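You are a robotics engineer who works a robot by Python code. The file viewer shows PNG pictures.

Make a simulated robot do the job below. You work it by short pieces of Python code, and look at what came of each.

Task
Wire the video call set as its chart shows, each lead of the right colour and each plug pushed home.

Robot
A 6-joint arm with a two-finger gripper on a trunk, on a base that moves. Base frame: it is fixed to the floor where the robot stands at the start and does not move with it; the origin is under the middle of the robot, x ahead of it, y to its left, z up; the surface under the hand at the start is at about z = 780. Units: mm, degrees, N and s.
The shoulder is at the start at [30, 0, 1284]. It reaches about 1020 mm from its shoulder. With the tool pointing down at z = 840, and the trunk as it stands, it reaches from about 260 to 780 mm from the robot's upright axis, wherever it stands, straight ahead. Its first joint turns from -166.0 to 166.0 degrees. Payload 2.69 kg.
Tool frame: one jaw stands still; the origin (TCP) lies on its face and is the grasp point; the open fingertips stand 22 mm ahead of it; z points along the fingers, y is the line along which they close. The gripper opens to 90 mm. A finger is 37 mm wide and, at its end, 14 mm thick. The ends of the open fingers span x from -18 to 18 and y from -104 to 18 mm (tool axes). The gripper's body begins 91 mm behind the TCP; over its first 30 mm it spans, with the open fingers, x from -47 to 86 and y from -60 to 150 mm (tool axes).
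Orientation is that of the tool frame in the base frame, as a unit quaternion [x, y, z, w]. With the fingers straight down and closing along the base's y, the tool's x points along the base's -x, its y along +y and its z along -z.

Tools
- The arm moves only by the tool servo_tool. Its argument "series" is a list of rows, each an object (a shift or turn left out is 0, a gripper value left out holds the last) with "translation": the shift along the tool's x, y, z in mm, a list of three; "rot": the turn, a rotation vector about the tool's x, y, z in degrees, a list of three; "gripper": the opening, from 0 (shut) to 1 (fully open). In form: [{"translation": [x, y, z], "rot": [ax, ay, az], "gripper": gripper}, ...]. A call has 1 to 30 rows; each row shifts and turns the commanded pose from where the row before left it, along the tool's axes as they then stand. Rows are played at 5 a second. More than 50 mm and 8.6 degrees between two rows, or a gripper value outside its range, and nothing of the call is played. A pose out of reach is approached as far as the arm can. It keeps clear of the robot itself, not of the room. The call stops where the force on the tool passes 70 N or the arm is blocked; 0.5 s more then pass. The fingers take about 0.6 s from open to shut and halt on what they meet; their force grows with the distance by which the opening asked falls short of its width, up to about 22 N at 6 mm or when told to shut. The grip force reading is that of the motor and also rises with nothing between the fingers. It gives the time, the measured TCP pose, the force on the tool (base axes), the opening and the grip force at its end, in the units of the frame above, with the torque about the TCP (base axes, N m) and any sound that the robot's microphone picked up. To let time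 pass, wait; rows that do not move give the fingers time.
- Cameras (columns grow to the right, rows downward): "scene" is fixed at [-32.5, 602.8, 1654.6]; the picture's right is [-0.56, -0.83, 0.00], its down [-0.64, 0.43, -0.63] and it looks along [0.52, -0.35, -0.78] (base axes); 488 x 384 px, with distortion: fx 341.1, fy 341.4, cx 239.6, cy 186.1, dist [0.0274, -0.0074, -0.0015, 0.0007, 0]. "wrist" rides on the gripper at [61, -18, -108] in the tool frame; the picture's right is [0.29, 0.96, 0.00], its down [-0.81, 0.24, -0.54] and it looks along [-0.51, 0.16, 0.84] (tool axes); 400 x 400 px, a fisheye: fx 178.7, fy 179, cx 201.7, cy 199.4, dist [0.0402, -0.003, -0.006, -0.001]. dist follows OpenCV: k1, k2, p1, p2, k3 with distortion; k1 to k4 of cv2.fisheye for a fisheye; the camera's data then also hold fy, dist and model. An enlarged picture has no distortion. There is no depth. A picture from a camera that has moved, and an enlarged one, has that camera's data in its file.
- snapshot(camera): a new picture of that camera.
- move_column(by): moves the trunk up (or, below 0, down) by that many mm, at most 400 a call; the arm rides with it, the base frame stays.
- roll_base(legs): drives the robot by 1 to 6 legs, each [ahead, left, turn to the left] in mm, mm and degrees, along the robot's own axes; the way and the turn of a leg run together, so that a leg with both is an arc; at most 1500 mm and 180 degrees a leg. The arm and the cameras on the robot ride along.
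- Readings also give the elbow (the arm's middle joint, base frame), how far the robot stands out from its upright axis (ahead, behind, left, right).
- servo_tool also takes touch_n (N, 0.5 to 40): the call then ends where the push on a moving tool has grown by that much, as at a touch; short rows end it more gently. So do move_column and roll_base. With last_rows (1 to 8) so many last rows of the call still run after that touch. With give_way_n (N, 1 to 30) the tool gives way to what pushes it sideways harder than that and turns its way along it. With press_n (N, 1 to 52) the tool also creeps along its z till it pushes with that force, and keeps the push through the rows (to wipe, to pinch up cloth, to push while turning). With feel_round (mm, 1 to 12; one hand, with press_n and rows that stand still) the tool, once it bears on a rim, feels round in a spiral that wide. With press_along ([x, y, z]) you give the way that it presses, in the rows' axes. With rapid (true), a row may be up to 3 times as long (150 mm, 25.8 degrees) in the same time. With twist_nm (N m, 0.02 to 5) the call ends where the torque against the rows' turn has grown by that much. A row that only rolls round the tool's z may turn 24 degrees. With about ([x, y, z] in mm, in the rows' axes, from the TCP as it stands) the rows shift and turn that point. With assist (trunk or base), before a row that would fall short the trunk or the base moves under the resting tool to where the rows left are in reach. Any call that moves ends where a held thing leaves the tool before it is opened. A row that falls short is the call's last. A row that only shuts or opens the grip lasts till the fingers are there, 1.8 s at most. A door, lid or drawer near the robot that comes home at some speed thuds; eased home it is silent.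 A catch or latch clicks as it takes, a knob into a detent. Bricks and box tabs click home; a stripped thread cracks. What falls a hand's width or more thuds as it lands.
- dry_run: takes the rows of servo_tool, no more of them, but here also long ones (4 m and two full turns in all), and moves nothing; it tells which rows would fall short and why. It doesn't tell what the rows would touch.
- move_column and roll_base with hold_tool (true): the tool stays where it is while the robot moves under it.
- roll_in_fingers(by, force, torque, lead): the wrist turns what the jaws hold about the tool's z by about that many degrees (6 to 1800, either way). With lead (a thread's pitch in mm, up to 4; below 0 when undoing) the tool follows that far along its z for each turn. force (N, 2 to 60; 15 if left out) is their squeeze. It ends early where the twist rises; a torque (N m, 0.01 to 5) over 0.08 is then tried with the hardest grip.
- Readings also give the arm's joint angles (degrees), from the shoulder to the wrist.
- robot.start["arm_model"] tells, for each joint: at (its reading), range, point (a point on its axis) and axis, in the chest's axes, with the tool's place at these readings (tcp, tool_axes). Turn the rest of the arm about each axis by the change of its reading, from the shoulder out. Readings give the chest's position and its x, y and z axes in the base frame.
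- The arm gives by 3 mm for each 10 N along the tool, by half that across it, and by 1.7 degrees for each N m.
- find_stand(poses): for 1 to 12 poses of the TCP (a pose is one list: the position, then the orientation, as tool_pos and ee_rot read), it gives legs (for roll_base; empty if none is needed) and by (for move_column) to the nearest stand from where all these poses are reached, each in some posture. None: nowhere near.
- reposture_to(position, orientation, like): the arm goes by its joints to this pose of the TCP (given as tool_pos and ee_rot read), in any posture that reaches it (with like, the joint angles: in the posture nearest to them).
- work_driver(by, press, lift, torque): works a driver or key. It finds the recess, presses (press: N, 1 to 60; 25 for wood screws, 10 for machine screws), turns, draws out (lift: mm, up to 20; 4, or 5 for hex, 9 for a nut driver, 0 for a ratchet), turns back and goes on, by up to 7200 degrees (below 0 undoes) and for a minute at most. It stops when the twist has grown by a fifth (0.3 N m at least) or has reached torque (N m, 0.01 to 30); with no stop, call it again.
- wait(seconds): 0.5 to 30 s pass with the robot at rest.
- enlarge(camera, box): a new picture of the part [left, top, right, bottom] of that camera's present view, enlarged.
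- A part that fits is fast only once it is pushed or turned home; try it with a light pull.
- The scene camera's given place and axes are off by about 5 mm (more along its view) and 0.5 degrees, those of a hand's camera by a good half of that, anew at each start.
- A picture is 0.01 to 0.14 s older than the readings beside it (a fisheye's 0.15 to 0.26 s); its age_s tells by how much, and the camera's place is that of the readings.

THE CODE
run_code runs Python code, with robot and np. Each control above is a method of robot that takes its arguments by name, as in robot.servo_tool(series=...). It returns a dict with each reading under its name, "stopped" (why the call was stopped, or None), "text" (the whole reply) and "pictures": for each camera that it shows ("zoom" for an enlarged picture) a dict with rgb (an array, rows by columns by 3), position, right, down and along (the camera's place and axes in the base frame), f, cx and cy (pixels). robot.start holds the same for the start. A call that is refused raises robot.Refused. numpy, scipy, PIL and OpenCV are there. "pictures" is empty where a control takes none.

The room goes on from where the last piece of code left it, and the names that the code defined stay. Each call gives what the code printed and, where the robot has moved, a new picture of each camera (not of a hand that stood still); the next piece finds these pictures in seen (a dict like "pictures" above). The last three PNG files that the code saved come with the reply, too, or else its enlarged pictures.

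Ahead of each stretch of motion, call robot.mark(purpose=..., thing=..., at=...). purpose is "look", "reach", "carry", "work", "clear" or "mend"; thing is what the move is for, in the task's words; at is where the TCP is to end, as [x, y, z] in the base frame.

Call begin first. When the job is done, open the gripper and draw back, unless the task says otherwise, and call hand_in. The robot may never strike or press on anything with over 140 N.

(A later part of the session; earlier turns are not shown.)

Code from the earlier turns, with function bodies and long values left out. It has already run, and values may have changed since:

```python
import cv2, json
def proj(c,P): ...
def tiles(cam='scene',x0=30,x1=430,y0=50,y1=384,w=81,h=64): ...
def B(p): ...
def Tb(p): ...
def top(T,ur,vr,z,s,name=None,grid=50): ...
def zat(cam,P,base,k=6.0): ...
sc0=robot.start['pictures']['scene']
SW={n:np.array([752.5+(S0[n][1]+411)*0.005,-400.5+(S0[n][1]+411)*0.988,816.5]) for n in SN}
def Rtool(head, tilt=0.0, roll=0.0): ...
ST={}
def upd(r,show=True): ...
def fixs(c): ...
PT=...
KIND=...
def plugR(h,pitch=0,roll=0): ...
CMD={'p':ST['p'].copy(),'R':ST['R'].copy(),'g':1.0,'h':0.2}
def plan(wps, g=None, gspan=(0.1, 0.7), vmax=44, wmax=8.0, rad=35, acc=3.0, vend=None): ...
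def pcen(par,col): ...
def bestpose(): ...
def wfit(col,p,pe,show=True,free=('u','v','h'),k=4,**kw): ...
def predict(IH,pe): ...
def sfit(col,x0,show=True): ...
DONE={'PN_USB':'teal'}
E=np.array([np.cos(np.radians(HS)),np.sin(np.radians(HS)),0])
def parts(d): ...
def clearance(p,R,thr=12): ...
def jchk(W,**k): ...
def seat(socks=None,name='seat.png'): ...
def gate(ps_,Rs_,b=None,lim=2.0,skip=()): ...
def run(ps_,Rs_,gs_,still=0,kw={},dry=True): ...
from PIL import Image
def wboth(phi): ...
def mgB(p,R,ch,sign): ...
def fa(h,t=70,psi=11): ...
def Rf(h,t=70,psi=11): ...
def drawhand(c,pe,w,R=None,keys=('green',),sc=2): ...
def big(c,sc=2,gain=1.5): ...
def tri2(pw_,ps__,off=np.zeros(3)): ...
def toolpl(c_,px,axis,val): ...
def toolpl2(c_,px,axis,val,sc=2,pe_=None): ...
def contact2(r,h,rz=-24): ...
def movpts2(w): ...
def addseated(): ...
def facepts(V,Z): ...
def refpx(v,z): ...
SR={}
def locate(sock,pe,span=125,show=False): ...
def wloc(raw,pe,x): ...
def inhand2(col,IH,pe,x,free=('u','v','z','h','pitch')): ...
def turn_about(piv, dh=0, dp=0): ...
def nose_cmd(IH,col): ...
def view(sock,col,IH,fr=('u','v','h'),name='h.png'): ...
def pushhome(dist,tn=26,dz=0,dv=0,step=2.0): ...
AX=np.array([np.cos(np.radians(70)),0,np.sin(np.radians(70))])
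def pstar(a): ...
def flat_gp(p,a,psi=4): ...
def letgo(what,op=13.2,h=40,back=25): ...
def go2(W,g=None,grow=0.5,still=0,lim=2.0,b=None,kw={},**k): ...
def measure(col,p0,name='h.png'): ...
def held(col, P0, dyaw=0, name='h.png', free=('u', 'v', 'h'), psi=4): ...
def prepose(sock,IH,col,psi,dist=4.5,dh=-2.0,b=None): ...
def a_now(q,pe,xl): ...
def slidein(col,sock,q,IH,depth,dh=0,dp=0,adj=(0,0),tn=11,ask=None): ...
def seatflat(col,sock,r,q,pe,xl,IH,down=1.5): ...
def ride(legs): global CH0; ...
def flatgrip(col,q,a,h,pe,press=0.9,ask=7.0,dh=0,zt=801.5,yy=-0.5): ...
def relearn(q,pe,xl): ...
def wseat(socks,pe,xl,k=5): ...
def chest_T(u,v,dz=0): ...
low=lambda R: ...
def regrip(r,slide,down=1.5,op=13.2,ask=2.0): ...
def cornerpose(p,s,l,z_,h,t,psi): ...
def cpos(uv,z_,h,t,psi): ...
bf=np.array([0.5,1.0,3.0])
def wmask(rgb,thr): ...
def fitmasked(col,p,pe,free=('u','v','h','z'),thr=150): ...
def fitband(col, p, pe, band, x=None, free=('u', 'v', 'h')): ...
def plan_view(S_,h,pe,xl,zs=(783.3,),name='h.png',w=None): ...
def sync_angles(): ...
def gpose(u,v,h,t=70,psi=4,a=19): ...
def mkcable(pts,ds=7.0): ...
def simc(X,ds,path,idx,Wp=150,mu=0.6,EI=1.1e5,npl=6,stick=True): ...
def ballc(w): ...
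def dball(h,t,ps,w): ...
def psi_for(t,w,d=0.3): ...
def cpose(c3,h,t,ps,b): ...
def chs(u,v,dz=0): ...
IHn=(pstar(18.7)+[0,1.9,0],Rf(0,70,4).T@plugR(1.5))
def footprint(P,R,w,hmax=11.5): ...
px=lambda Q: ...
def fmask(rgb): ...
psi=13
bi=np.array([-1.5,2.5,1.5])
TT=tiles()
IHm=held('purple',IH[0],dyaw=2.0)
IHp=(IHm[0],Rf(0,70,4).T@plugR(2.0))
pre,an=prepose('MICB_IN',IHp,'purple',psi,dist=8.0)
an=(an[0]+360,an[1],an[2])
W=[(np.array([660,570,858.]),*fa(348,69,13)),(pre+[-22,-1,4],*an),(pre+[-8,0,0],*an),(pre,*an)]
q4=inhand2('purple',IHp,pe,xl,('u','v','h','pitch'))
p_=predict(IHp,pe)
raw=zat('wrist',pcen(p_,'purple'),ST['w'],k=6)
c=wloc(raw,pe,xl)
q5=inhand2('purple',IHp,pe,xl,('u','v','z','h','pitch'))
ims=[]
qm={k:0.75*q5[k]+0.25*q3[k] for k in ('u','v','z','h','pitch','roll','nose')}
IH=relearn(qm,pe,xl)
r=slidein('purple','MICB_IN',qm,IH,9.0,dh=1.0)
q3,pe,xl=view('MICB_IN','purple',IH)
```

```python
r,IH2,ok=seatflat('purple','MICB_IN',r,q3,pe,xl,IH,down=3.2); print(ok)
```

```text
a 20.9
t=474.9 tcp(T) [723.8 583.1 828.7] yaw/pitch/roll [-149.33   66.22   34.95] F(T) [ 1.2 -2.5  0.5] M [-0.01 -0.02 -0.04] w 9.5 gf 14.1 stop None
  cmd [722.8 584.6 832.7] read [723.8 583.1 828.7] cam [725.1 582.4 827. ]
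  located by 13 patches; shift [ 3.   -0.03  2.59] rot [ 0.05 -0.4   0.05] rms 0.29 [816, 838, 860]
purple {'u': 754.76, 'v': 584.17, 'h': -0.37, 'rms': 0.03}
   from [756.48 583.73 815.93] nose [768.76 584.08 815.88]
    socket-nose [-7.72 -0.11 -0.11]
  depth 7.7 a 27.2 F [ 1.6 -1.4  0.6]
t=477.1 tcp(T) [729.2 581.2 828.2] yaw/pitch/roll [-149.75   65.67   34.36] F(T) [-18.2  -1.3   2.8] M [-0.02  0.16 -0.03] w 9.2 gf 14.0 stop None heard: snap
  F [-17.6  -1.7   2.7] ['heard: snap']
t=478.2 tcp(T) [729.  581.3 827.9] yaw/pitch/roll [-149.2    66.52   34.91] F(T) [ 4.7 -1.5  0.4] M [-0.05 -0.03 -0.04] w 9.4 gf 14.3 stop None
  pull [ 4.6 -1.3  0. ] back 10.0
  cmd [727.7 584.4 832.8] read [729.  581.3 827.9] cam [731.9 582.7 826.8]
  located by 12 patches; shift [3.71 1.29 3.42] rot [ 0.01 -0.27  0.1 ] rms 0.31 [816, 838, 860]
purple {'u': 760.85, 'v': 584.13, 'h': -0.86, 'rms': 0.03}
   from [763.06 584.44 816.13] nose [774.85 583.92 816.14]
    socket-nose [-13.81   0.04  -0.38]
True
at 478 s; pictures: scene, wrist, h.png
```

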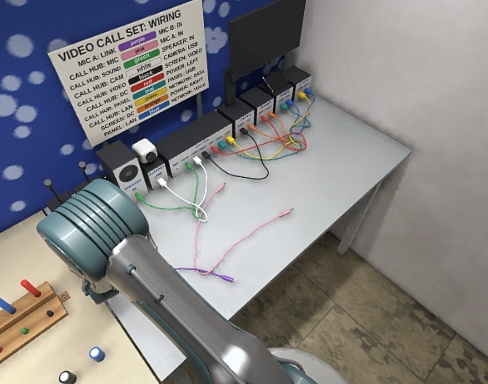

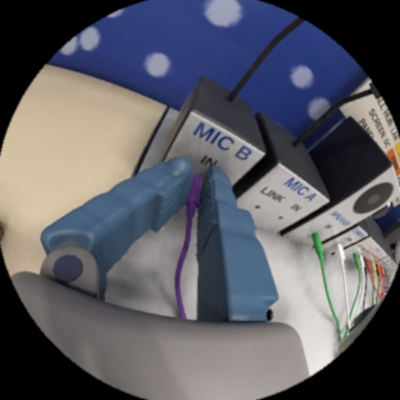

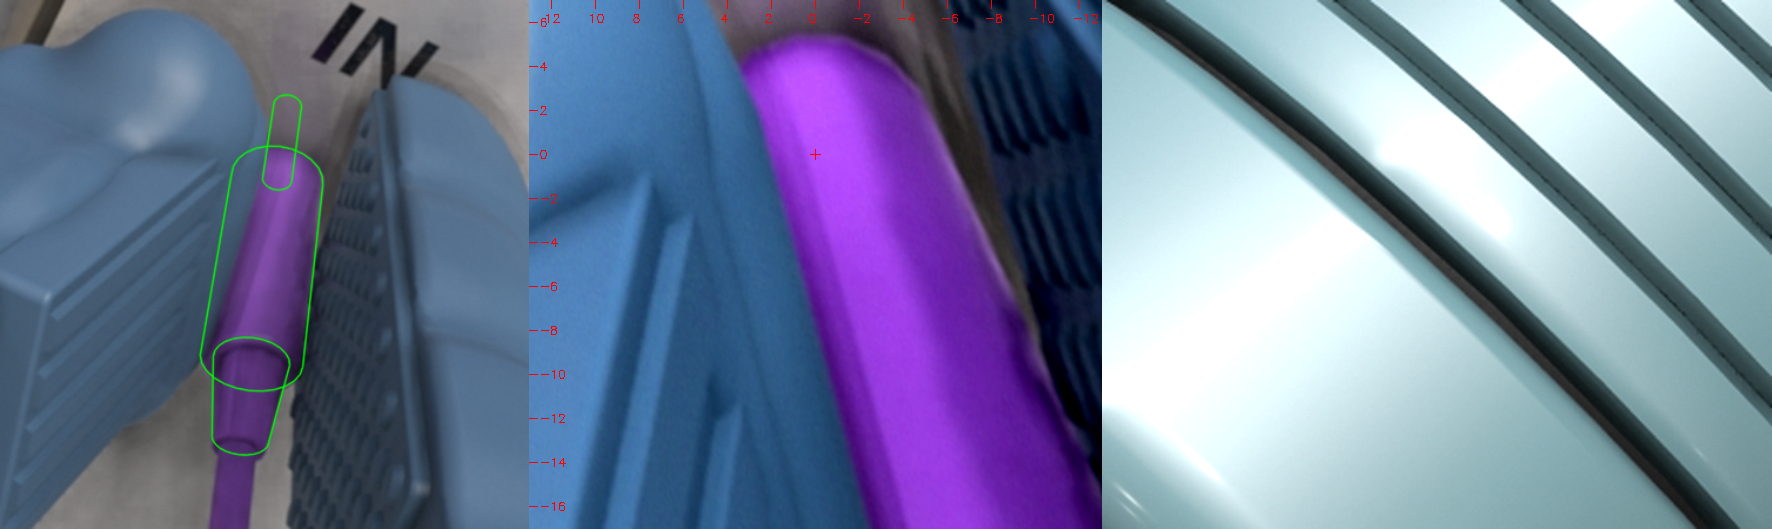

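```python
DONE['MICB_IN']='purple'; addseated()
pPU=sfit('pink',(617,157,-80)); pPL=sfit('pink',(403,72,-103)); pQL=sfit('purple',(372,345,-135))
TT=tiles()
im=top(TT,(280,800),(0,620),786,1.9,'top.png')
for st in [(60,170),(60,150),(70,140)]:
    ch=chs(*st); print(st)
    for nm,p_ in (('PU',pPU),('PL',pPL),('QL',pQL)):
        mg,q=mgB(B(flat_gp(p_,19)),Rf(p_['h'],70,4),ch,-1); print('  ',nm,round(mg),q.round(0),[x for x in clearance(flat_gp(p_,19),Rf(p_['h'],70,4),8) if x[1]!='table'])
    for sock,ps in (('H_MIC',12),('MICA_IN',4),('MICA_LINK',4)):
        pre,an=prepose(sock,IHn,'purple',ps,dist=5.5); mg,q=mgB(B(pre-bi+[12,0,0]),Rtool(*an),ch,-1); print('  ',sock,round(mg),q.round(0),clearance(pre-bi+[12,0,0],Rtool(*an),8))
```

```text
pink {'u': 619.43, 'v': 162.29, 'h': -79.42, 'rms': 0.07}
pink {'u': 402.08, 'v': 79.2, 'h': -102.29, 'rms': 0.1}
Traceback (most recent call last):
  File "code289", line 2, in <module>
    pPU=sfit('pink',(617,157,-80)); pPL=sfit('pink',(403,72,-103)); pQL=sfit('purple',(372,345,-135))
                                                                        ~~~~^^^^^^^^^^^^^^^^^^^^^^^^^
  File "code48", line 12, in sfit
    p=fitplug([c],col,[x0[0],x0[1],zt_(col),x0[2]],show=show); p['raw']=raw; p['c']=c; return p
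  File "code102", line 28, in fitplug
    def fitplug(cams,col,x0,**k): return (fitwhite if col=='white' else fitplug0)(cams,col,x0,**k)
                                         ~~~~~~~~~~~~~~~~~~~~~~~~~~~~~~~~~~~~~~~~^^^^^^^^^^^^^^^^^
  File "code30", line 46, in fitplug
    s=least_squares(res,[par[k] for k in fr],loss='soft_l1',f_scale=0.3,x_scale=1.0,max_nfev=25)
ValueError: Residuals are not finite in the initial point.
at 478 s; pictures: 2078_zoom.png, 2079_zoom.png, 2080_zoom.png
```

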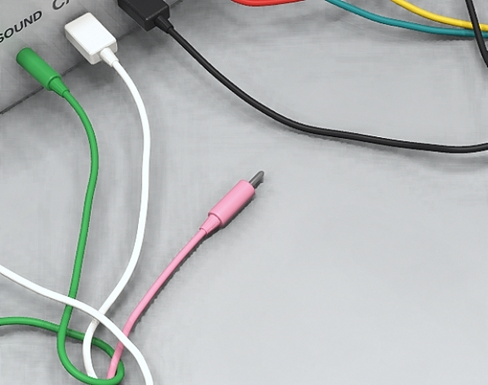

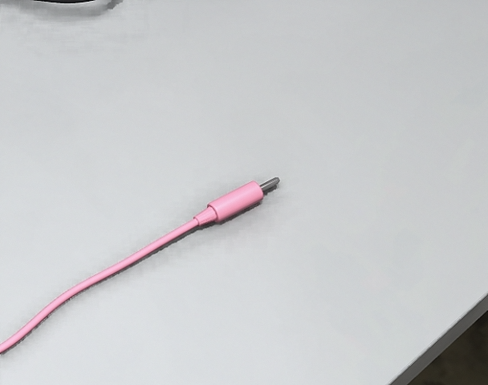

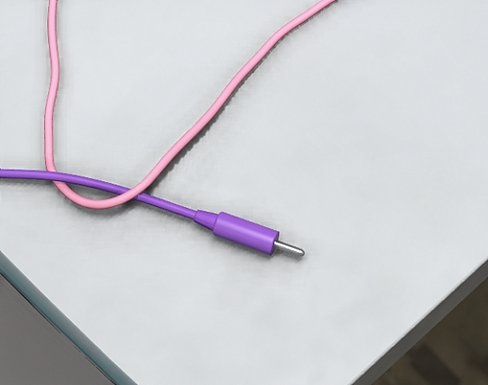

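```python
TT=tiles()
im=top(TT,(280,800),(0,620),786,1.9,'top.png')
for g_ in [(355,345,-150),(350,350,-150),(360,340,-150)]:
    try: pQL=sfit('purple',g_); break
    except Exception as e: print(e)
for st in [(60,170),(60,150),(70,140)]:
    ch=chs(*st); print(st)
    for nm,p_ in (('PU',pPU),('PL',pPL),('QL',pQL)):
        mg,q=mgB(B(flat_gp(p_,19)),Rf(p_['h'],70,4),ch,-1); print('  ',nm,round(mg),q.round(0),[x for x in clearance(flat_gp(p_,19),Rf(p_['h'],70,4),8) if x[1]!='table'])
    for sock,ps in (('H_MIC',12),('MICA_IN',4),('MICA_LINK',4)):
        pre,an=prepose(sock,IHn,'purple',ps,dist=5.5); mg,q=mgB(B(pre-bi+[12,0,0]),Rtool(*an),ch,-1); print('  ',sock,round(mg),q.round(0),clearance(pre-bi+[12,0,0],Rtool(*an),8))
```

```text
Residuals are not finite in the initial point.
purple {'u': 354.73, 'v': 360.74, 'h': -153.35, 'rms': 0.05}
(60, 170)
   PU 37 [-26.  55. 102. -67.  78. -27.] []
   PL 17 [-22.  47. 128. -53.  73.  -8.] []
   QL 18 [-32.  57.  96.   6.  97.  -1.] []
   H_MIC 6 [ -14.   45.  123. -158.   59.  -18.] [('fixed', 'row2', -2.0), ('fixed', 'p_H_SOUND', 7.6), ('moving', 'row2', 7.7)]
   MICA_IN 35 [ -37.   50.  105. -129.   53.  -24.] [('fixed', 'row3', -1.0)]
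   MICA_LINK 40 [ -40.   52.  100. -124.   52.  -28.] [('fixed', 'row3', -1.3)]
(60, 150)
   PU 36 [-28.  55. 100. -65.  79. -28.] []
   PL 18 [-25.  48. 127. -50.  74.  -9.] []
   QL 16 [-34.  58.  93.   8.  99.   0.] []
   H_MIC 9 [ -16.   45.  122. -155.   59.  -19.] [('fixed', 'row2', -2.0), ('fixed', 'p_H_SOUND', 7.6), ('moving', 'row2', 7.7)]
   MICA_IN 38 [ -39.   51.  103. -126.   52.  -27.] [('fixed', 'row3', -1.0)]
   MICA_LINK 42 [ -42.   53.   98. -121.   52.  -31.] [('fixed', 'row3', -1.3)]
(70, 140)
   PU 35 [-29.  55. 101. -64.  80. -27.] []
   PL 17 [-27.  47. 128. -48.  73.  -8.] []
   QL 17 [-35.  58.  94.   9.  98.   1.] []
   H_MIC 11 [ -18.   45.  123. -153.   59.  -19.] [('fixed', 'row2', -2.0), ('fixed', 'p_H_SOUND', 7.6), ('moving', 'row2', 7.7)]
   MICA_IN 39 [ -40.   51.  103. -125.   53.  -27.] [('fixed', 'row3', -1.0)]
   MICA_LINK 42 [ -43.   53.   98. -120.   52.  -31.] [('fixed', 'row3', -1.3)]
at 478 s; pictures: top.png
```

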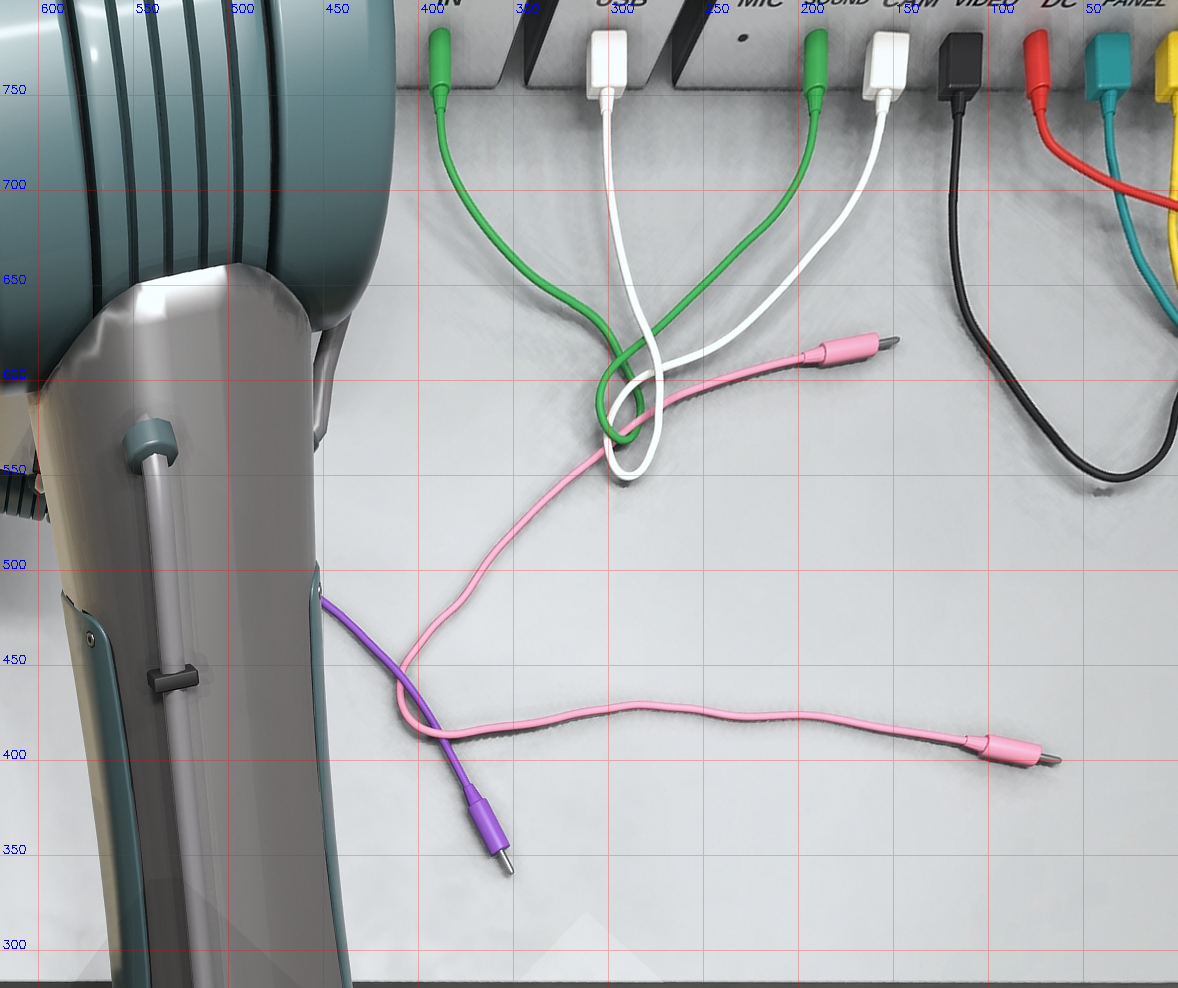

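```python
def letgo2(what,W,op=13.2,g=None,**k):
    # open, slip up off the plug and flow on through the way points W
    c=Tb(CMD['p']); R_=CMD['R']; ty=Tb(R_[:,1]); dn=np.cross(ty,E); dn*=np.sign(-dn[2]); c=c+E*ST.get('pull',4)/2.5
    a=[B(c+ty*0.4),B(c+ty*0.6),B(c+ty*0.8-dn*5-E*2),B(c+ty*0.8-dn*16-E*8)]
    keep=CMD['p']; CMD['p']=a[-1]
    try: ps_,Rs_,gs_,Q=plan(W,acc=1.8,**k)
    finally: CMD['p']=keep
    gate(ps_,Rs_,b=bi,lim=2.0)
    if g is not None: gs_[len(gs_)//2]=g/90
    robot.mark(purpose='clear',thing=what,at=[float(x) for x in ps_[-1]])
    r=run(a+ps_,[R_]*4+Rs_,[op/90]+[None]*3+gs_,still=0)
    if not r['stopped']: CMD.update(h=Q[-1][3],tilt=Q[-1][4],roll=Q[-1][5])
    return r
print(CMD['h'],CMD['tilt'],CMD['roll'])
c=Tb(CMD['p'])
W=[(c+[-45,0,45],*fa(358,70,12)),(np.array([590,550,895.]),*fa(305,66,5))]
jchk(W)
r=letgo2('purple plug',W,g=18.6)
robot.mark(purpose='reach',thing='pink plug',at=[float(x) for x in B(flat_gp(pPU,19))])
r=ride([[37,-366,0]])
here=Tb(np.r_[r['robot x, y, heading'][:2],0])[:2]
o=seat(['MICB_IN','SPK_IN'])
```

```text
178.55 -70.0 -13.0
rows 11 min [ -28.   36.  117. -159.   56.  -34.] max [-12.  45. 127. -84.  66. -19.] step [ 3.  4.  4. 12.  2.  2.]
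   1 [720. 584. 841. 178. -70. -13.] [('fixed', 'p_MICB_IN', -0.9), ('fixed', 'r_MICB_IN', 0.9), ('moving', 'r_MICB_IN', 4.5)]
t=481.2 tcp(T) [588.6 550.4 890.1] yaw/pitch/roll [136.98  65.58  13.08] F(T) [-0.2 -0.7  0.5] M [0. 0. 0.] w 18.3 gf 0.0 stop None
t=483.6 tcp(T) [625.8 182.3 891.6] yaw/pitch/roll [136.49  65.7   12.29] F(T) [-0.2  0.9  0.8] M [-0.02  0.01 -0.05] w 18.3 gf 0.0 stop None
  base [ 57. 146.   0.] 8.6 cmd [626.4 185.9 894.5]
MICB_IN   purple  out by -0.2  dv 0.5  rms 0.07
SPK_IN    green   out by 0.2  dv -0.1  rms 0.06
at 484 s; pictures: scene, wrist, seat.png
```

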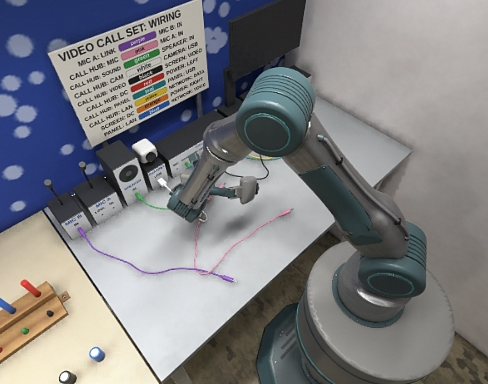

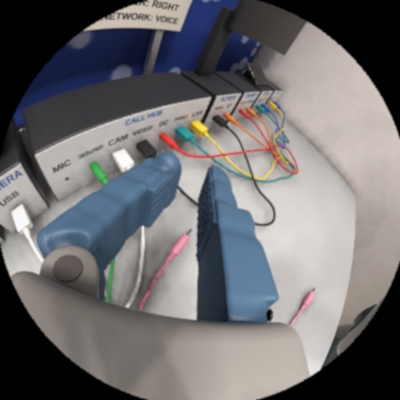

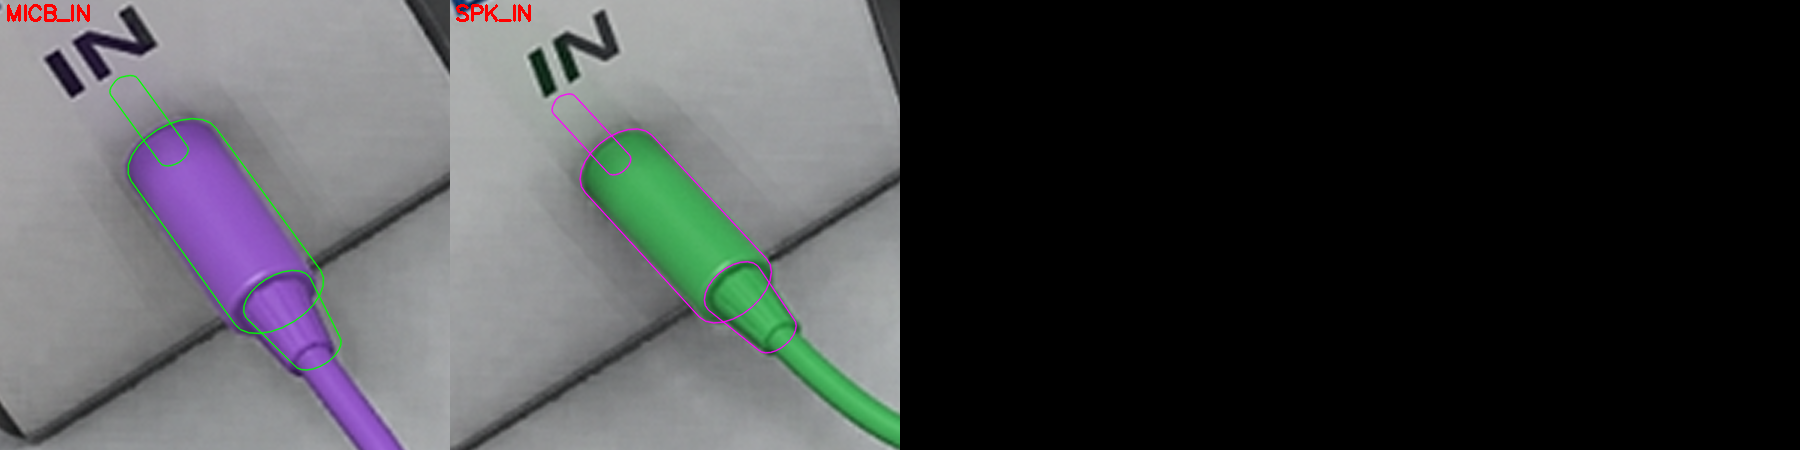

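```python
r=upd(robot.wait(seconds=0.5))
pe=bestpose(); xl=locate('H_VIDEO',pe)
wseat(['H_SOUND','H_CAM','H_DC','H_PANEL','H_LAN'],pe,xl)
qq=wfit('pink',pPU,pe+xl[:3])
WT=[wloc(robot.enlarge(camera='wrist',box=b)['pictures']['zoom'],pe,xl) for b in ([120,210,220,310],[70,230,170,330],[150,170,250,270])]
a=top(WT,(560,700),(120,300),785,5.0,grid=20); b=top(TT,(560,700),(120,300),785,5.0,grid=20)
px=lambda Q:np.stack([(300-Q[:,1])*5,(700-Q[:,0])*5],1).astype(np.int32)
a=a.copy(); b=b.copy()
for hm,cl in ((6,(255,255,0)),(12,(255,128,0)),(18,(255,0,0))):
    for Q in footprint(flat_gp(pPU,19),Rf(pPU['h'],70,4),18.6,hm):
        cv2.polylines(a,[cv2.convexHull(px(Q))],True,cl,1); cv2.polylines(b,[cv2.convexHull(px(Q-[2,4,0]))],True,cl,1)
Image.fromarray(np.hstack([a,b])).save('a.png')
```

```text
t=484.1 tcp(T) [625.9 182.3 891.5] yaw/pitch/roll [136.49  65.7   12.29] F(T) [ 0.2 -0.3 -0.2] M [ 0.02 -0.02 -0.01] w 18.3 gf 0.1 stop None
  located by 17 patches; shift [ 1.08 -1.35  1.9 ] rot [-0.09 -0.08 -0.05] rms 0.10 [816, 838, 860]
H_SOUND green gap -0.10 dv -0.12 yaw -0.7 rms 0.06
H_CAM white gap 0.61 dv 0.62 yaw -4.3 rms 0.35
H_DC red gap -0.15 dv -0.77 yaw 4.0 rms 0.03
H_PANEL teal gap 0.67 dv -0.36 yaw 0.6 rms 0.06
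H_LAN yellow gap 0.47 dv -0.76 yaw -1.0 rms 0.08
pink {'u': 620.0, 'v': 162.7, 'h': -79.81, 'rms': 0.05}
at 484 s; pictures: scene, wrist, a.png
```

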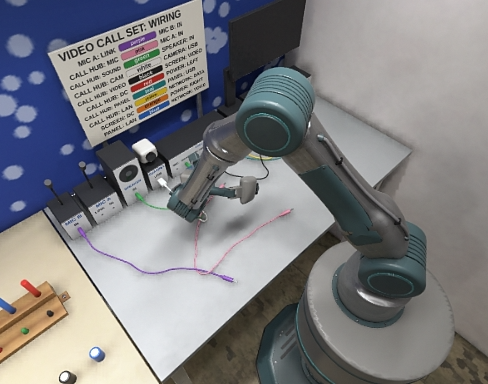

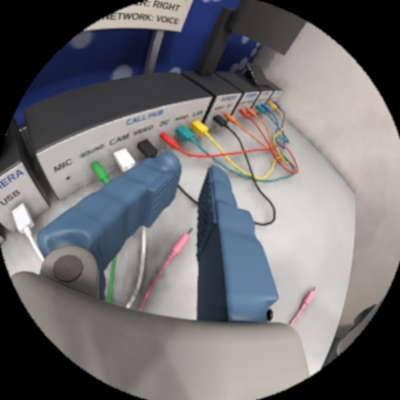

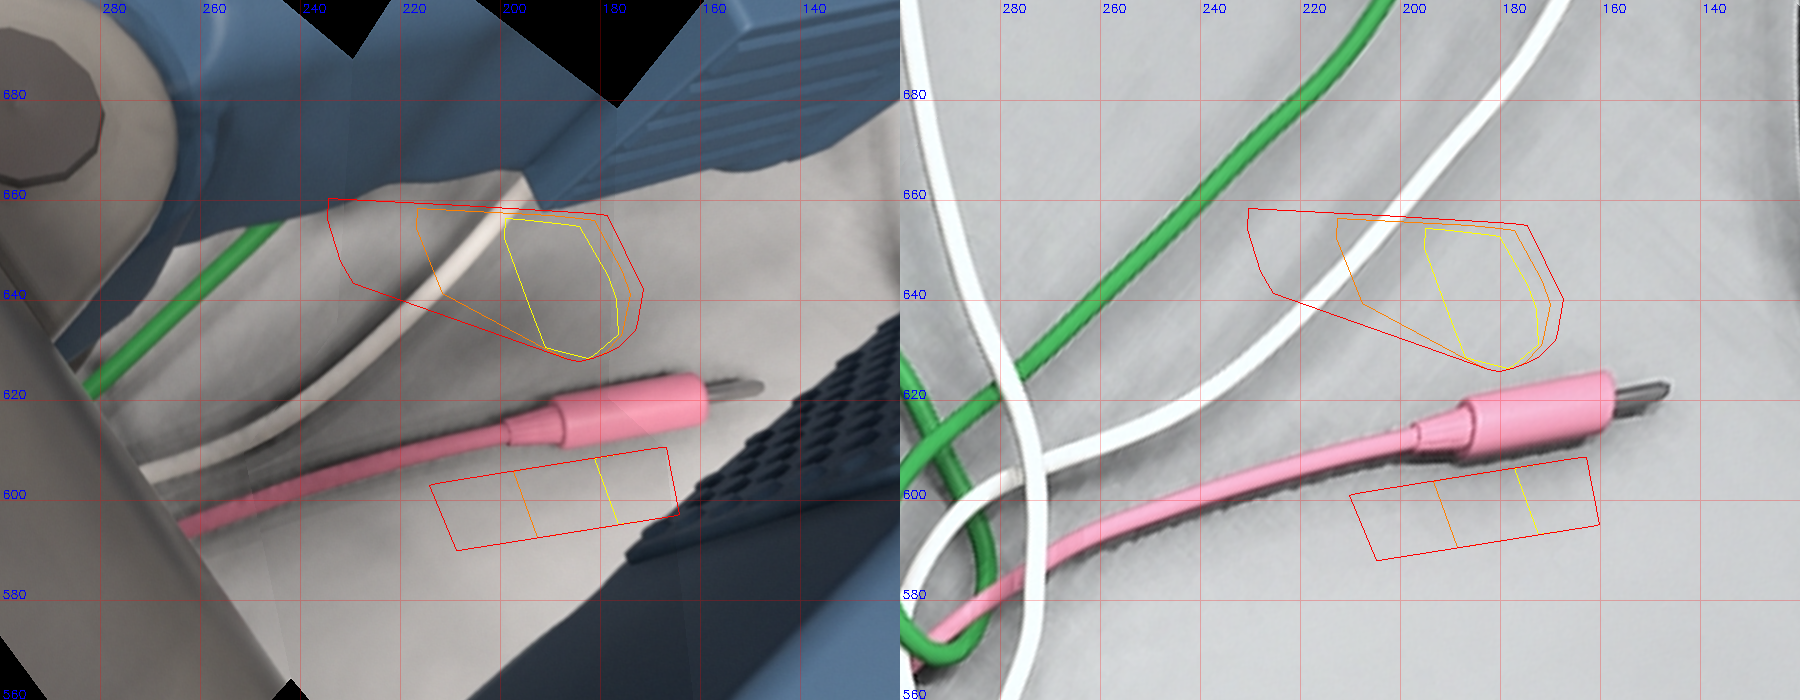

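```python
print(CMD['h'],(Tb(CMD['p'])-Tb(pe)).round(1))
h=360+pPU['h']; gp=flat_gp(pPU,19.5)
W=[(gp+bf+[2,2,45],*fa(h+4,69,4)),(gp+bf+[0,0,18],*fa(h,70,4))]
jchk(W)
robot.mark(purpose='reach',thing='pink plug',at=[float(x) for x in B(gp)])
r=go2(W,still=2)
qw,pe=measure('pink',pPU)
```

```text
125.01729946278552 [-0.1  4.   3.2]
rows 6 min [-28.  38. 101. -82.  67. -34.] max [-28.  53. 116. -65.  80. -30.] step [0. 4. 4. 5. 4. 1.]
t=485.8 tcp(T) [609.2 176.7 822. ] yaw/pitch/roll [111.18  69.94  11.1 ] F(T) [-0.1  0.7  0. ] M [0.01 0.04 0.02] w 18.3 gf 0.0 stop None
  cmd [610.4 181.3 825.4] read [609.2 176.7 822. ] cam [610.9 176.  820.9]
pink {'u': 618.26, 'v': 165.59, 'z': 786.59, 'h': -79.5, 'rms': 0.03}
  in tool [-28.3  -8.4  23. ] a 11.9
at 486 s; pictures: scene, wrist, h.png
```

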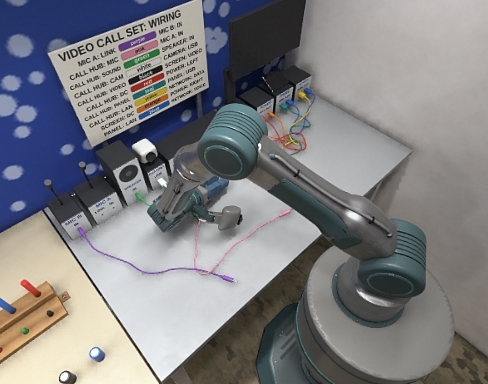

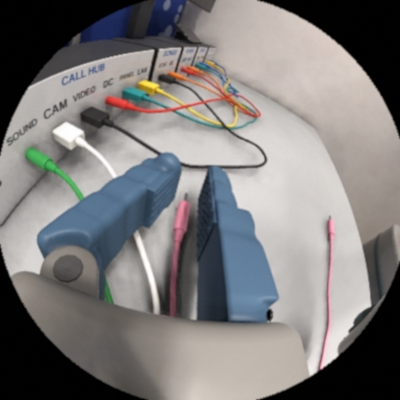

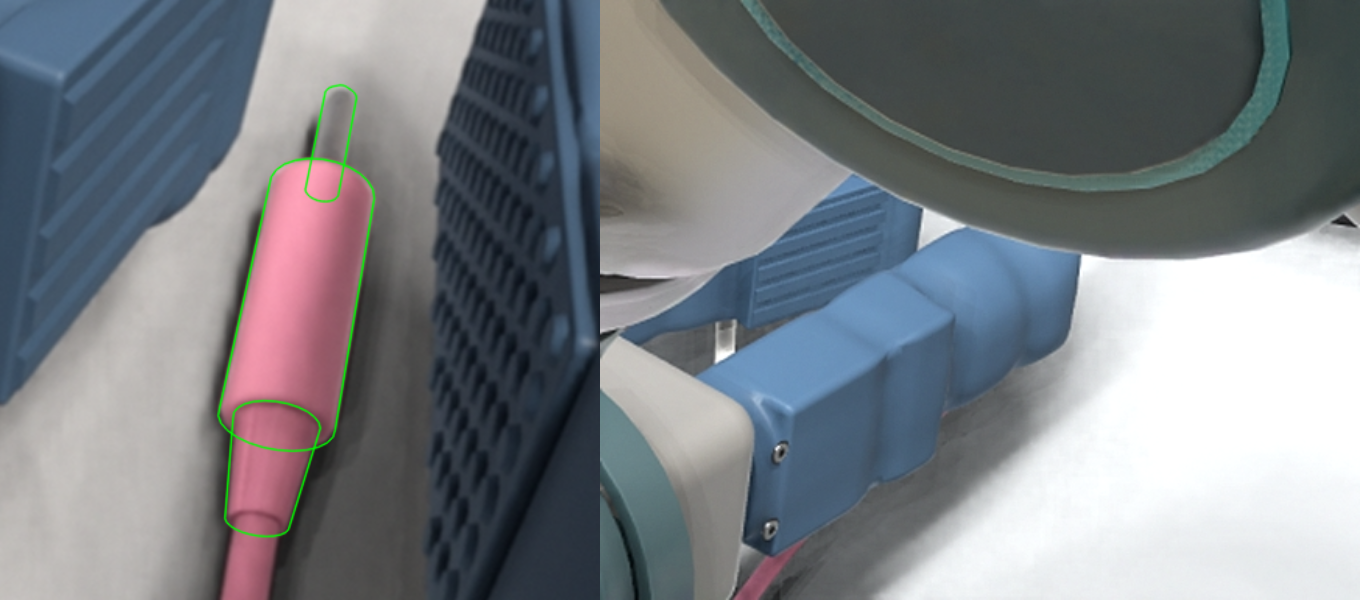

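```python
q=wfit('pink',dict(qw,z=784.7,v=164.0),pe,blurs=(0.8,0.4)); q['P']=ST['R'].T@(B([q['u'],q['v'],q['z']])-pe); print(q['P'].round(1),q['P']@AX)
r,ok=flatgrip('pink',q,19.3,h,pe,dh=0,zt=802.0,press=1.2)
print(ok,r['width'],r['finger_force'])
IH=held('pink',pstar(19)+[0,1.7,0])
```

```text
pink {'u': 618.22, 'v': 164.25, 'h': -79.5, 'rms': 0.04}
[-29.7  -8.2  24.9] 13.224562233833877
  move [ -2.    5.8 -19.1] by reading 19.5
t=487.7 tcp(T) [606.8 182.9 801.9] yaw/pitch/roll [111.3   69.88  11.18] F(T) [-0.1 -1.4  0.2] M [ 0.08  0.01 -0.02] w 14.4 gf 0.0 stop None
  F fwd/left/up [-0.1 -0.2  1. ] M [  8.  82. -20.] contact fwd -82.1 left 13.0
t=488.4 tcp(T) [607.  183.1 801.7] yaw/pitch/roll [111.37  69.8   11.29] F(T) [ 0.1 -0.   5.6] M [0.06 0.01 0.01] w 14.4 gf 0.0 stop None
  F fwd/left/up [-0.1 -0.5  3.4] M [ 1. 63. 10.] contact fwd -18.0 left 3.6
t=489.4 tcp(T) [607.1 183.1 801.7] yaw/pitch/roll [111.98  69.72  11.9 ] F(T) [-0.1  0.   4.5] M [0.03 0.03 0.  ] w 9.2 gf 12.2 stop None
True 9.2 12.2
pink {'u': 615.67, 'v': 162.66, 'h': -79.17, 'rms': 0.05}
  predicted {'u': 615.82, 'v': 165.91, 'z': 783.9, 'h': -79.19, 'pitch': -0.12, 'roll': -0.1}
  in tool [-8.7 -4.8 26.7] a 22.2 yaw in hand 0.0
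at 489 s; pictures: scene, wrist, h.png
```

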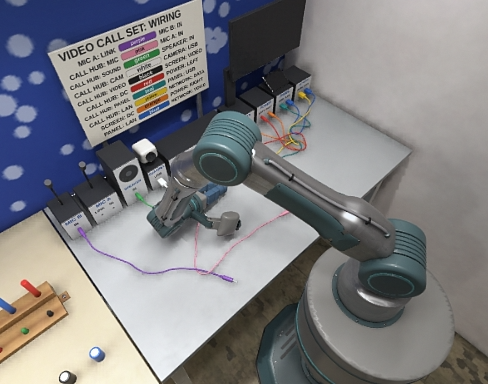

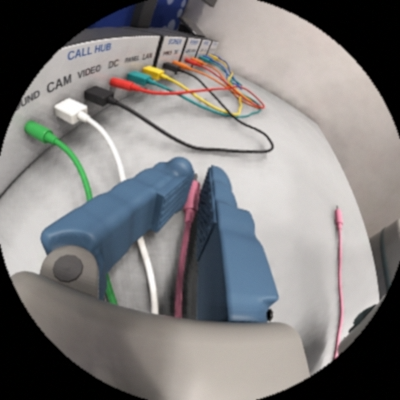

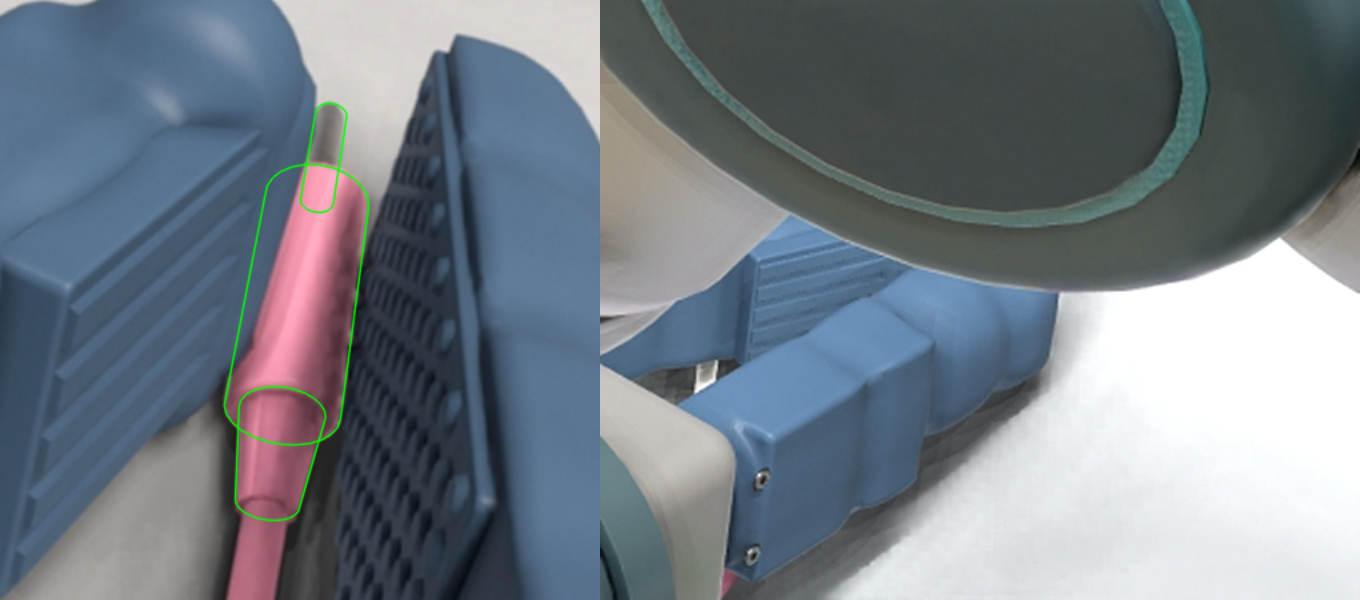

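```python
IH=(IH[0],Rf(0,70,4).T@plugR(0.5)); psi=11; bi=np.array([-3.0,5.0,1.5])
pre,an=prepose('H_MIC',IH,'pink',psi,dist=7.5,dh=-1.0); an=(an[0]+360,an[1],an[2]); c=Tb(CMD['p'])
W=[(c+[0,3,30],*fa(h+2,69,4)),(np.array([640,212,864.]),*fa(318,68,7)),(pre+[-26,-3,10],*fa(353,70,11)),(pre+[-8,0,0.5],*an),(pre,*an)]
jchk(W,vmax=30,wmax=7.5)
robot.mark(purpose='carry',thing='pink plug to CALL HUB MIC',at=[float(x) for x in B(pre-bi)])
r=go2(W,still=2,b=bi-[0,0,1],lim=1,vmax=30,wmax=7.5)
q3,pe,xl=view('H_MIC','pink',IH)
q5=inhand2('pink',IH,pe,xl,('u','v','z','h','pitch'))
```

```text
rows 14 min [ -30.   40.  101. -156.   61.  -30.] max [-17.  54. 128. -65.  79. -16.] step [ 3.  3.  4. 11.  3.  2.]
   1 [608. 188. 812. 101. -70.  -4.] [('fixed', 'table', 1.2), ('moving', 'table', 2.2)]
t=492.7 tcp(T) [708.7 243.  833.6] yaw/pitch/roll [-153.34   67.22   30.04] F(T) [-0.  -0.2  0.2] M [0.01 0.04 0.01] w 9.2 gf 11.9 stop None
  cmd [711.  246.4 835.4] read [708.7 243.  833.6] cam [710.2 244.1 832.9]
  located by 20 patches; shift [ 4.1  -0.17  1.67] rot [-0.07 -0.23  0.02] rms 0.20 [838, 860]
pink {'u': 735.96, 'v': 244.16, 'h': -1.28, 'rms': 0.05}
   from [736.19 244.14 817.49] nose [749.95 243.85 817.48]
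    socket-nose [ 7.75 -1.82 -1.56]
pink {'u': 731.71, 'v': 245.77, 'z': 821.26, 'h': -3.0, 'pitch': 6.41, 'rms': 0.03}
   from [736.19 244.14 817.49] nose [745.61 245.04 819.69]
at 493 s; pictures: scene, wrist, h.png
```

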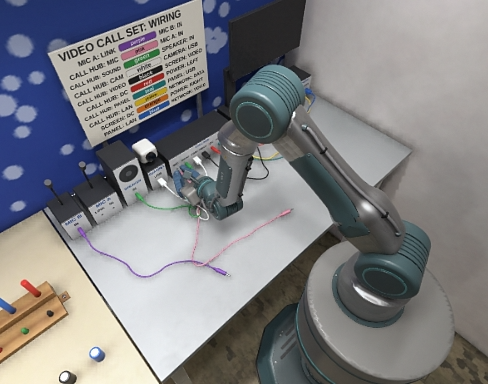

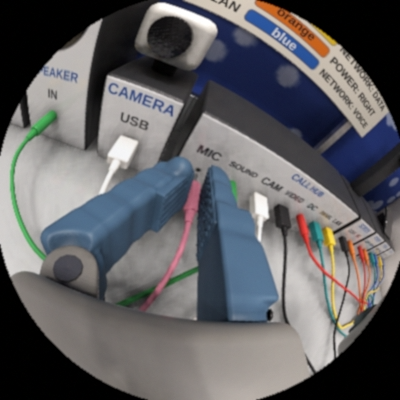

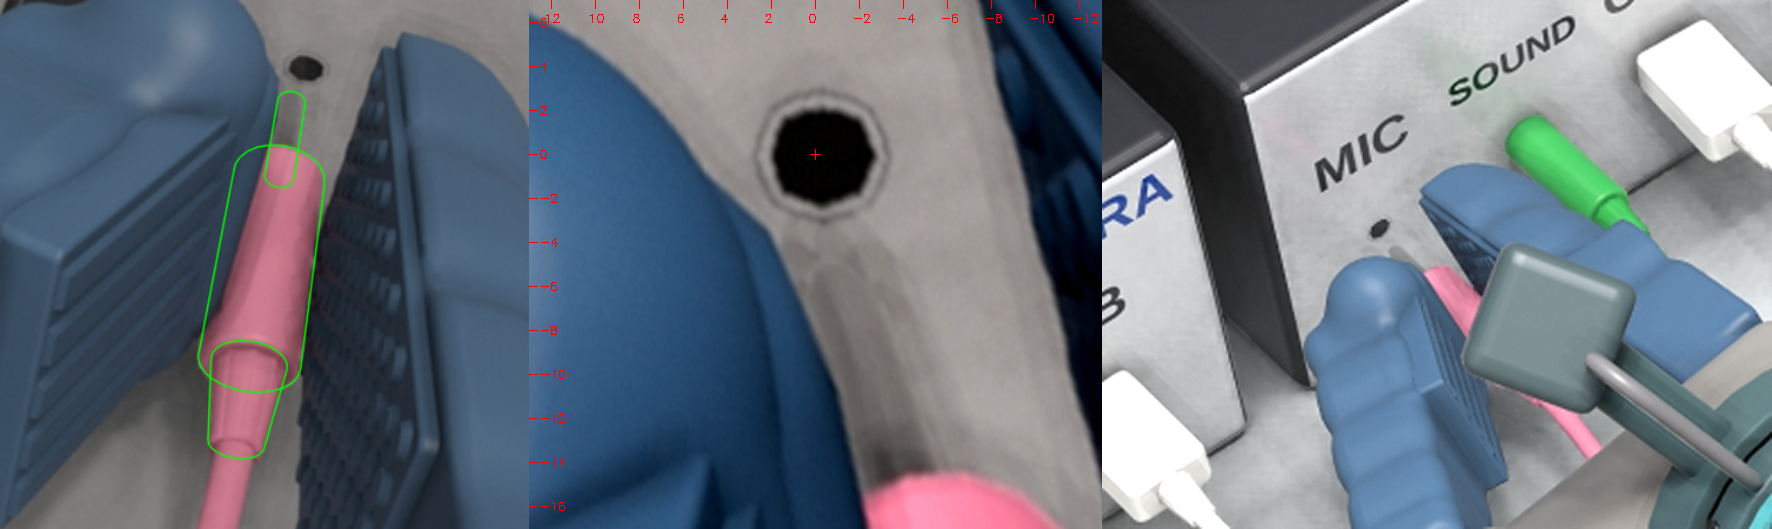

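```python
def both(sock,col,qs,pe,xl,k=16):
    cs=fixs(zat('scene',B(SW[sock]+[-14,0,0]),sc0,k=k)); cw=wloc(zat('wrist',B(SW[sock]+[-20,0,0]),ST['w'],k=6),pe,xl); rows=[]
    for c,f,gn in ((cs,1.5,1.2),(cw,1.83,1.4)):
        ims=[]
        for q in [None]+qs:
            im=cv2.resize(np.clip(c['rgb'].astype(float)*gn,0,255).astype(np.uint8),None,fx=f,fy=f,interpolation=cv2.INTER_CUBIC)
            if q is not None:
                R=plugR(q['h'],q['pitch'],q['roll']); o=B([q['u'],q['v'],q['z']])
                for kk,pp in enumerate(parts(PT[KIND[col]])):
                    if kk==2: continue
                    uv=(proj(c,pp@R.T+o)+0.5)*f-0.5; cv2.polylines(im,[cv2.convexHull((uv*8).astype(np.int32))],True,(0,255,0),1,cv2.LINE_AA,3)
                a_=np.linspace(0,6.3,30); uv=(proj(c,B(SR[sock]+2.2*np.stack([0*a_,np.cos(a_),np.sin(a_)],1)))+0.5)*f-0.5; cv2.polylines(im,[(uv*8).astype(np.int32)],True,(255,0,0),1,cv2.LINE_AA,3)
            ims.append(im[:576,66:666] if c is cs else im[40:616,66:666])
        rows.append(np.hstack(ims))
    Image.fromarray(np.vstack(rows)).save('a.png'); return cs,cw
cs,cw=both('H_MIC','pink',[q3,q5],pe,xl)
```

```text
at 493 s; pictures: a.png
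```

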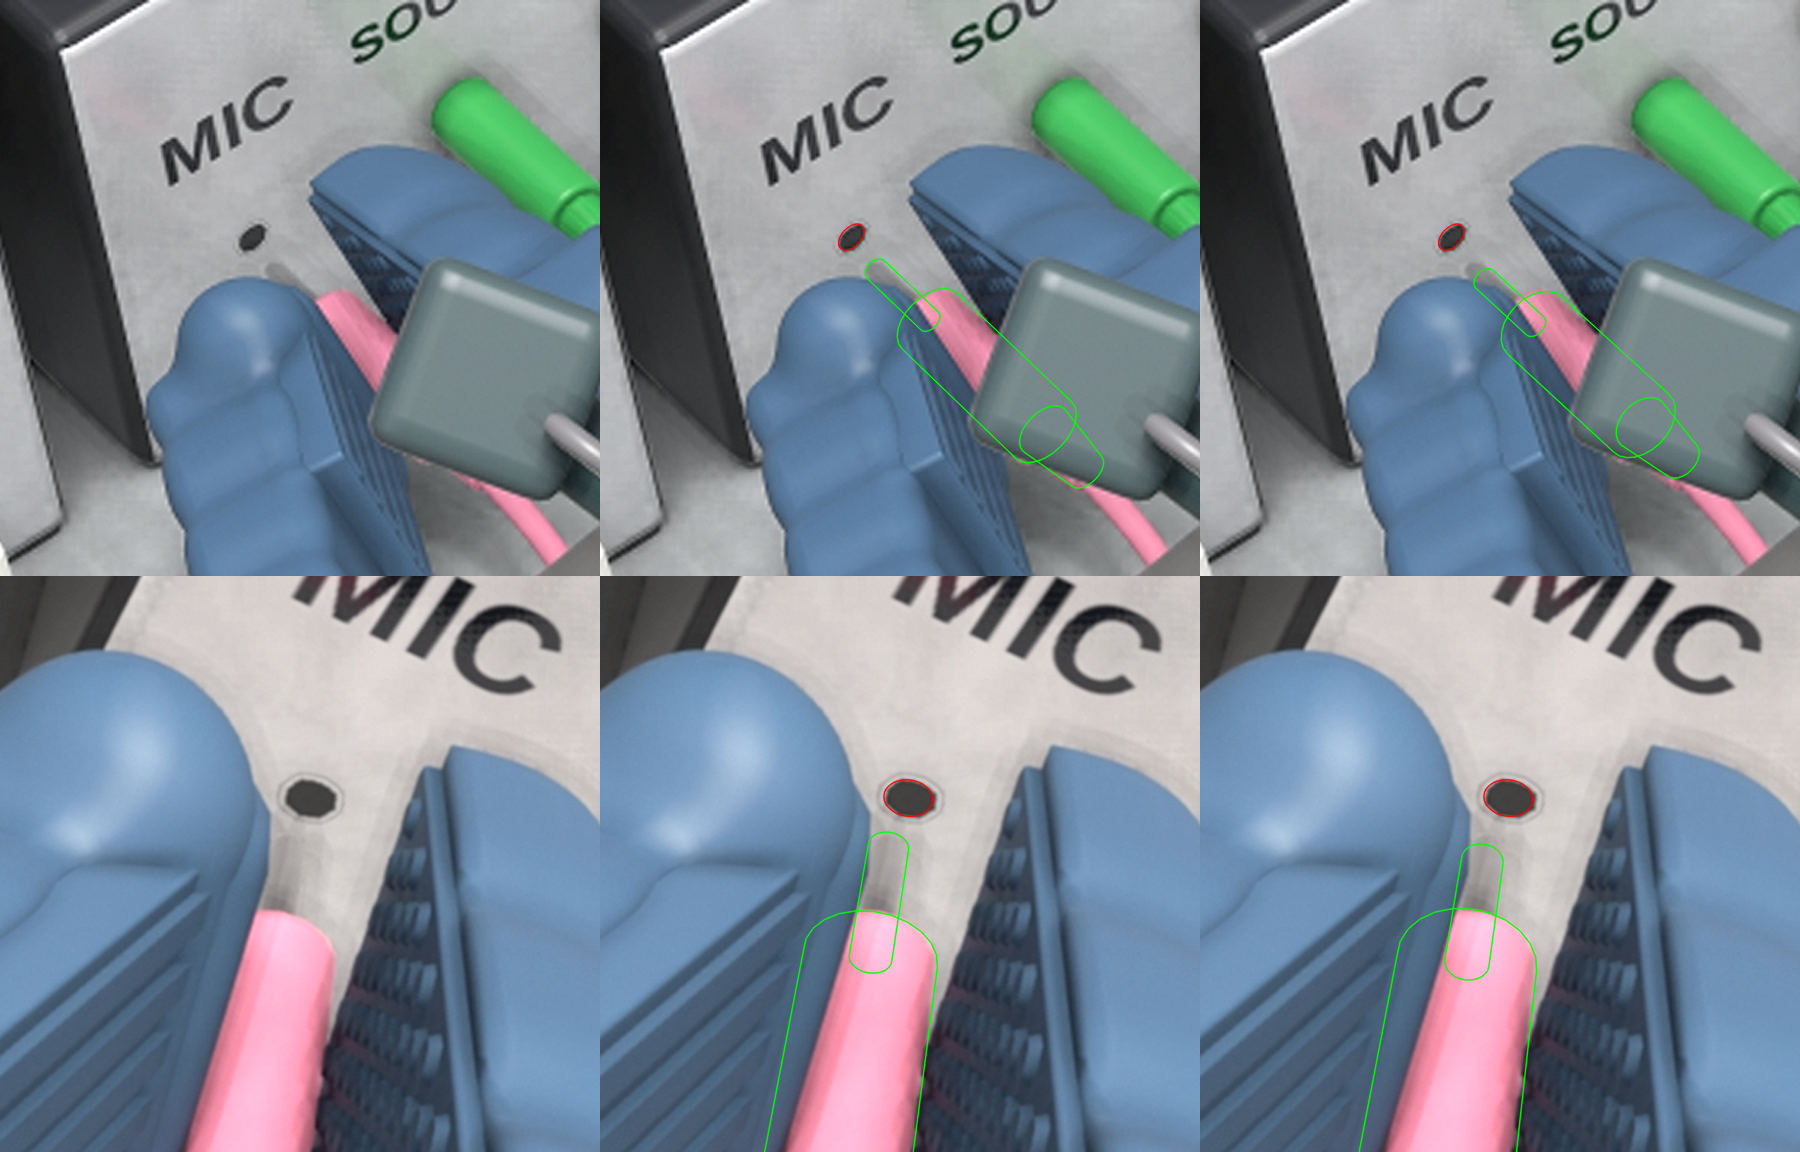

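```python
qm={k:0.85*q3[k]+0.15*q5[k] for k in ('u','v','z','h','pitch','roll','nose')}
IH=relearn(qm,pe,xl); print('a',IH[0]@AX,IH[0].round(1),(SR['H_MIC']-qm['nose']).round(2))
r=slidein('pink','H_MIC',qm,IH,8.8,dh=0.5)
q3,pe,xl=view('H_MIC','pink',IH)
```

```text
a 21.732517184828016 [-7.9 -4.8 26. ] [ 8.4 -2.  -1.9]
t=495.5 tcp(T) [726.4 240.1 831.2] yaw/pitch/roll [-153.1    67.02   29.69] F(T) [-8.4  1.   1.1] M [0.03 0.06 0.04] w 9.2 gf 11.9 stop None
  F [-8.6  0.6  2.1] []
  cmd [731.2 244.  833.5] read [726.4 240.1 831.2] cam [727.4 241.2 828.6]
  located by 17 patches; shift [ 3.37 -0.11  2.77] rot [-0.2  -0.2  -0.08] rms 0.21 [838, 860]
pink {'u': 751.91, 'v': 241.5, 'h': -1.01, 'rms': 0.06}
   from [752.27 241.23 816.17] nose [765.91 241.25 815.86]
    socket-nose [-8.2   0.77  0.05]
at 496 s; pictures: scene, wrist, h.png
```

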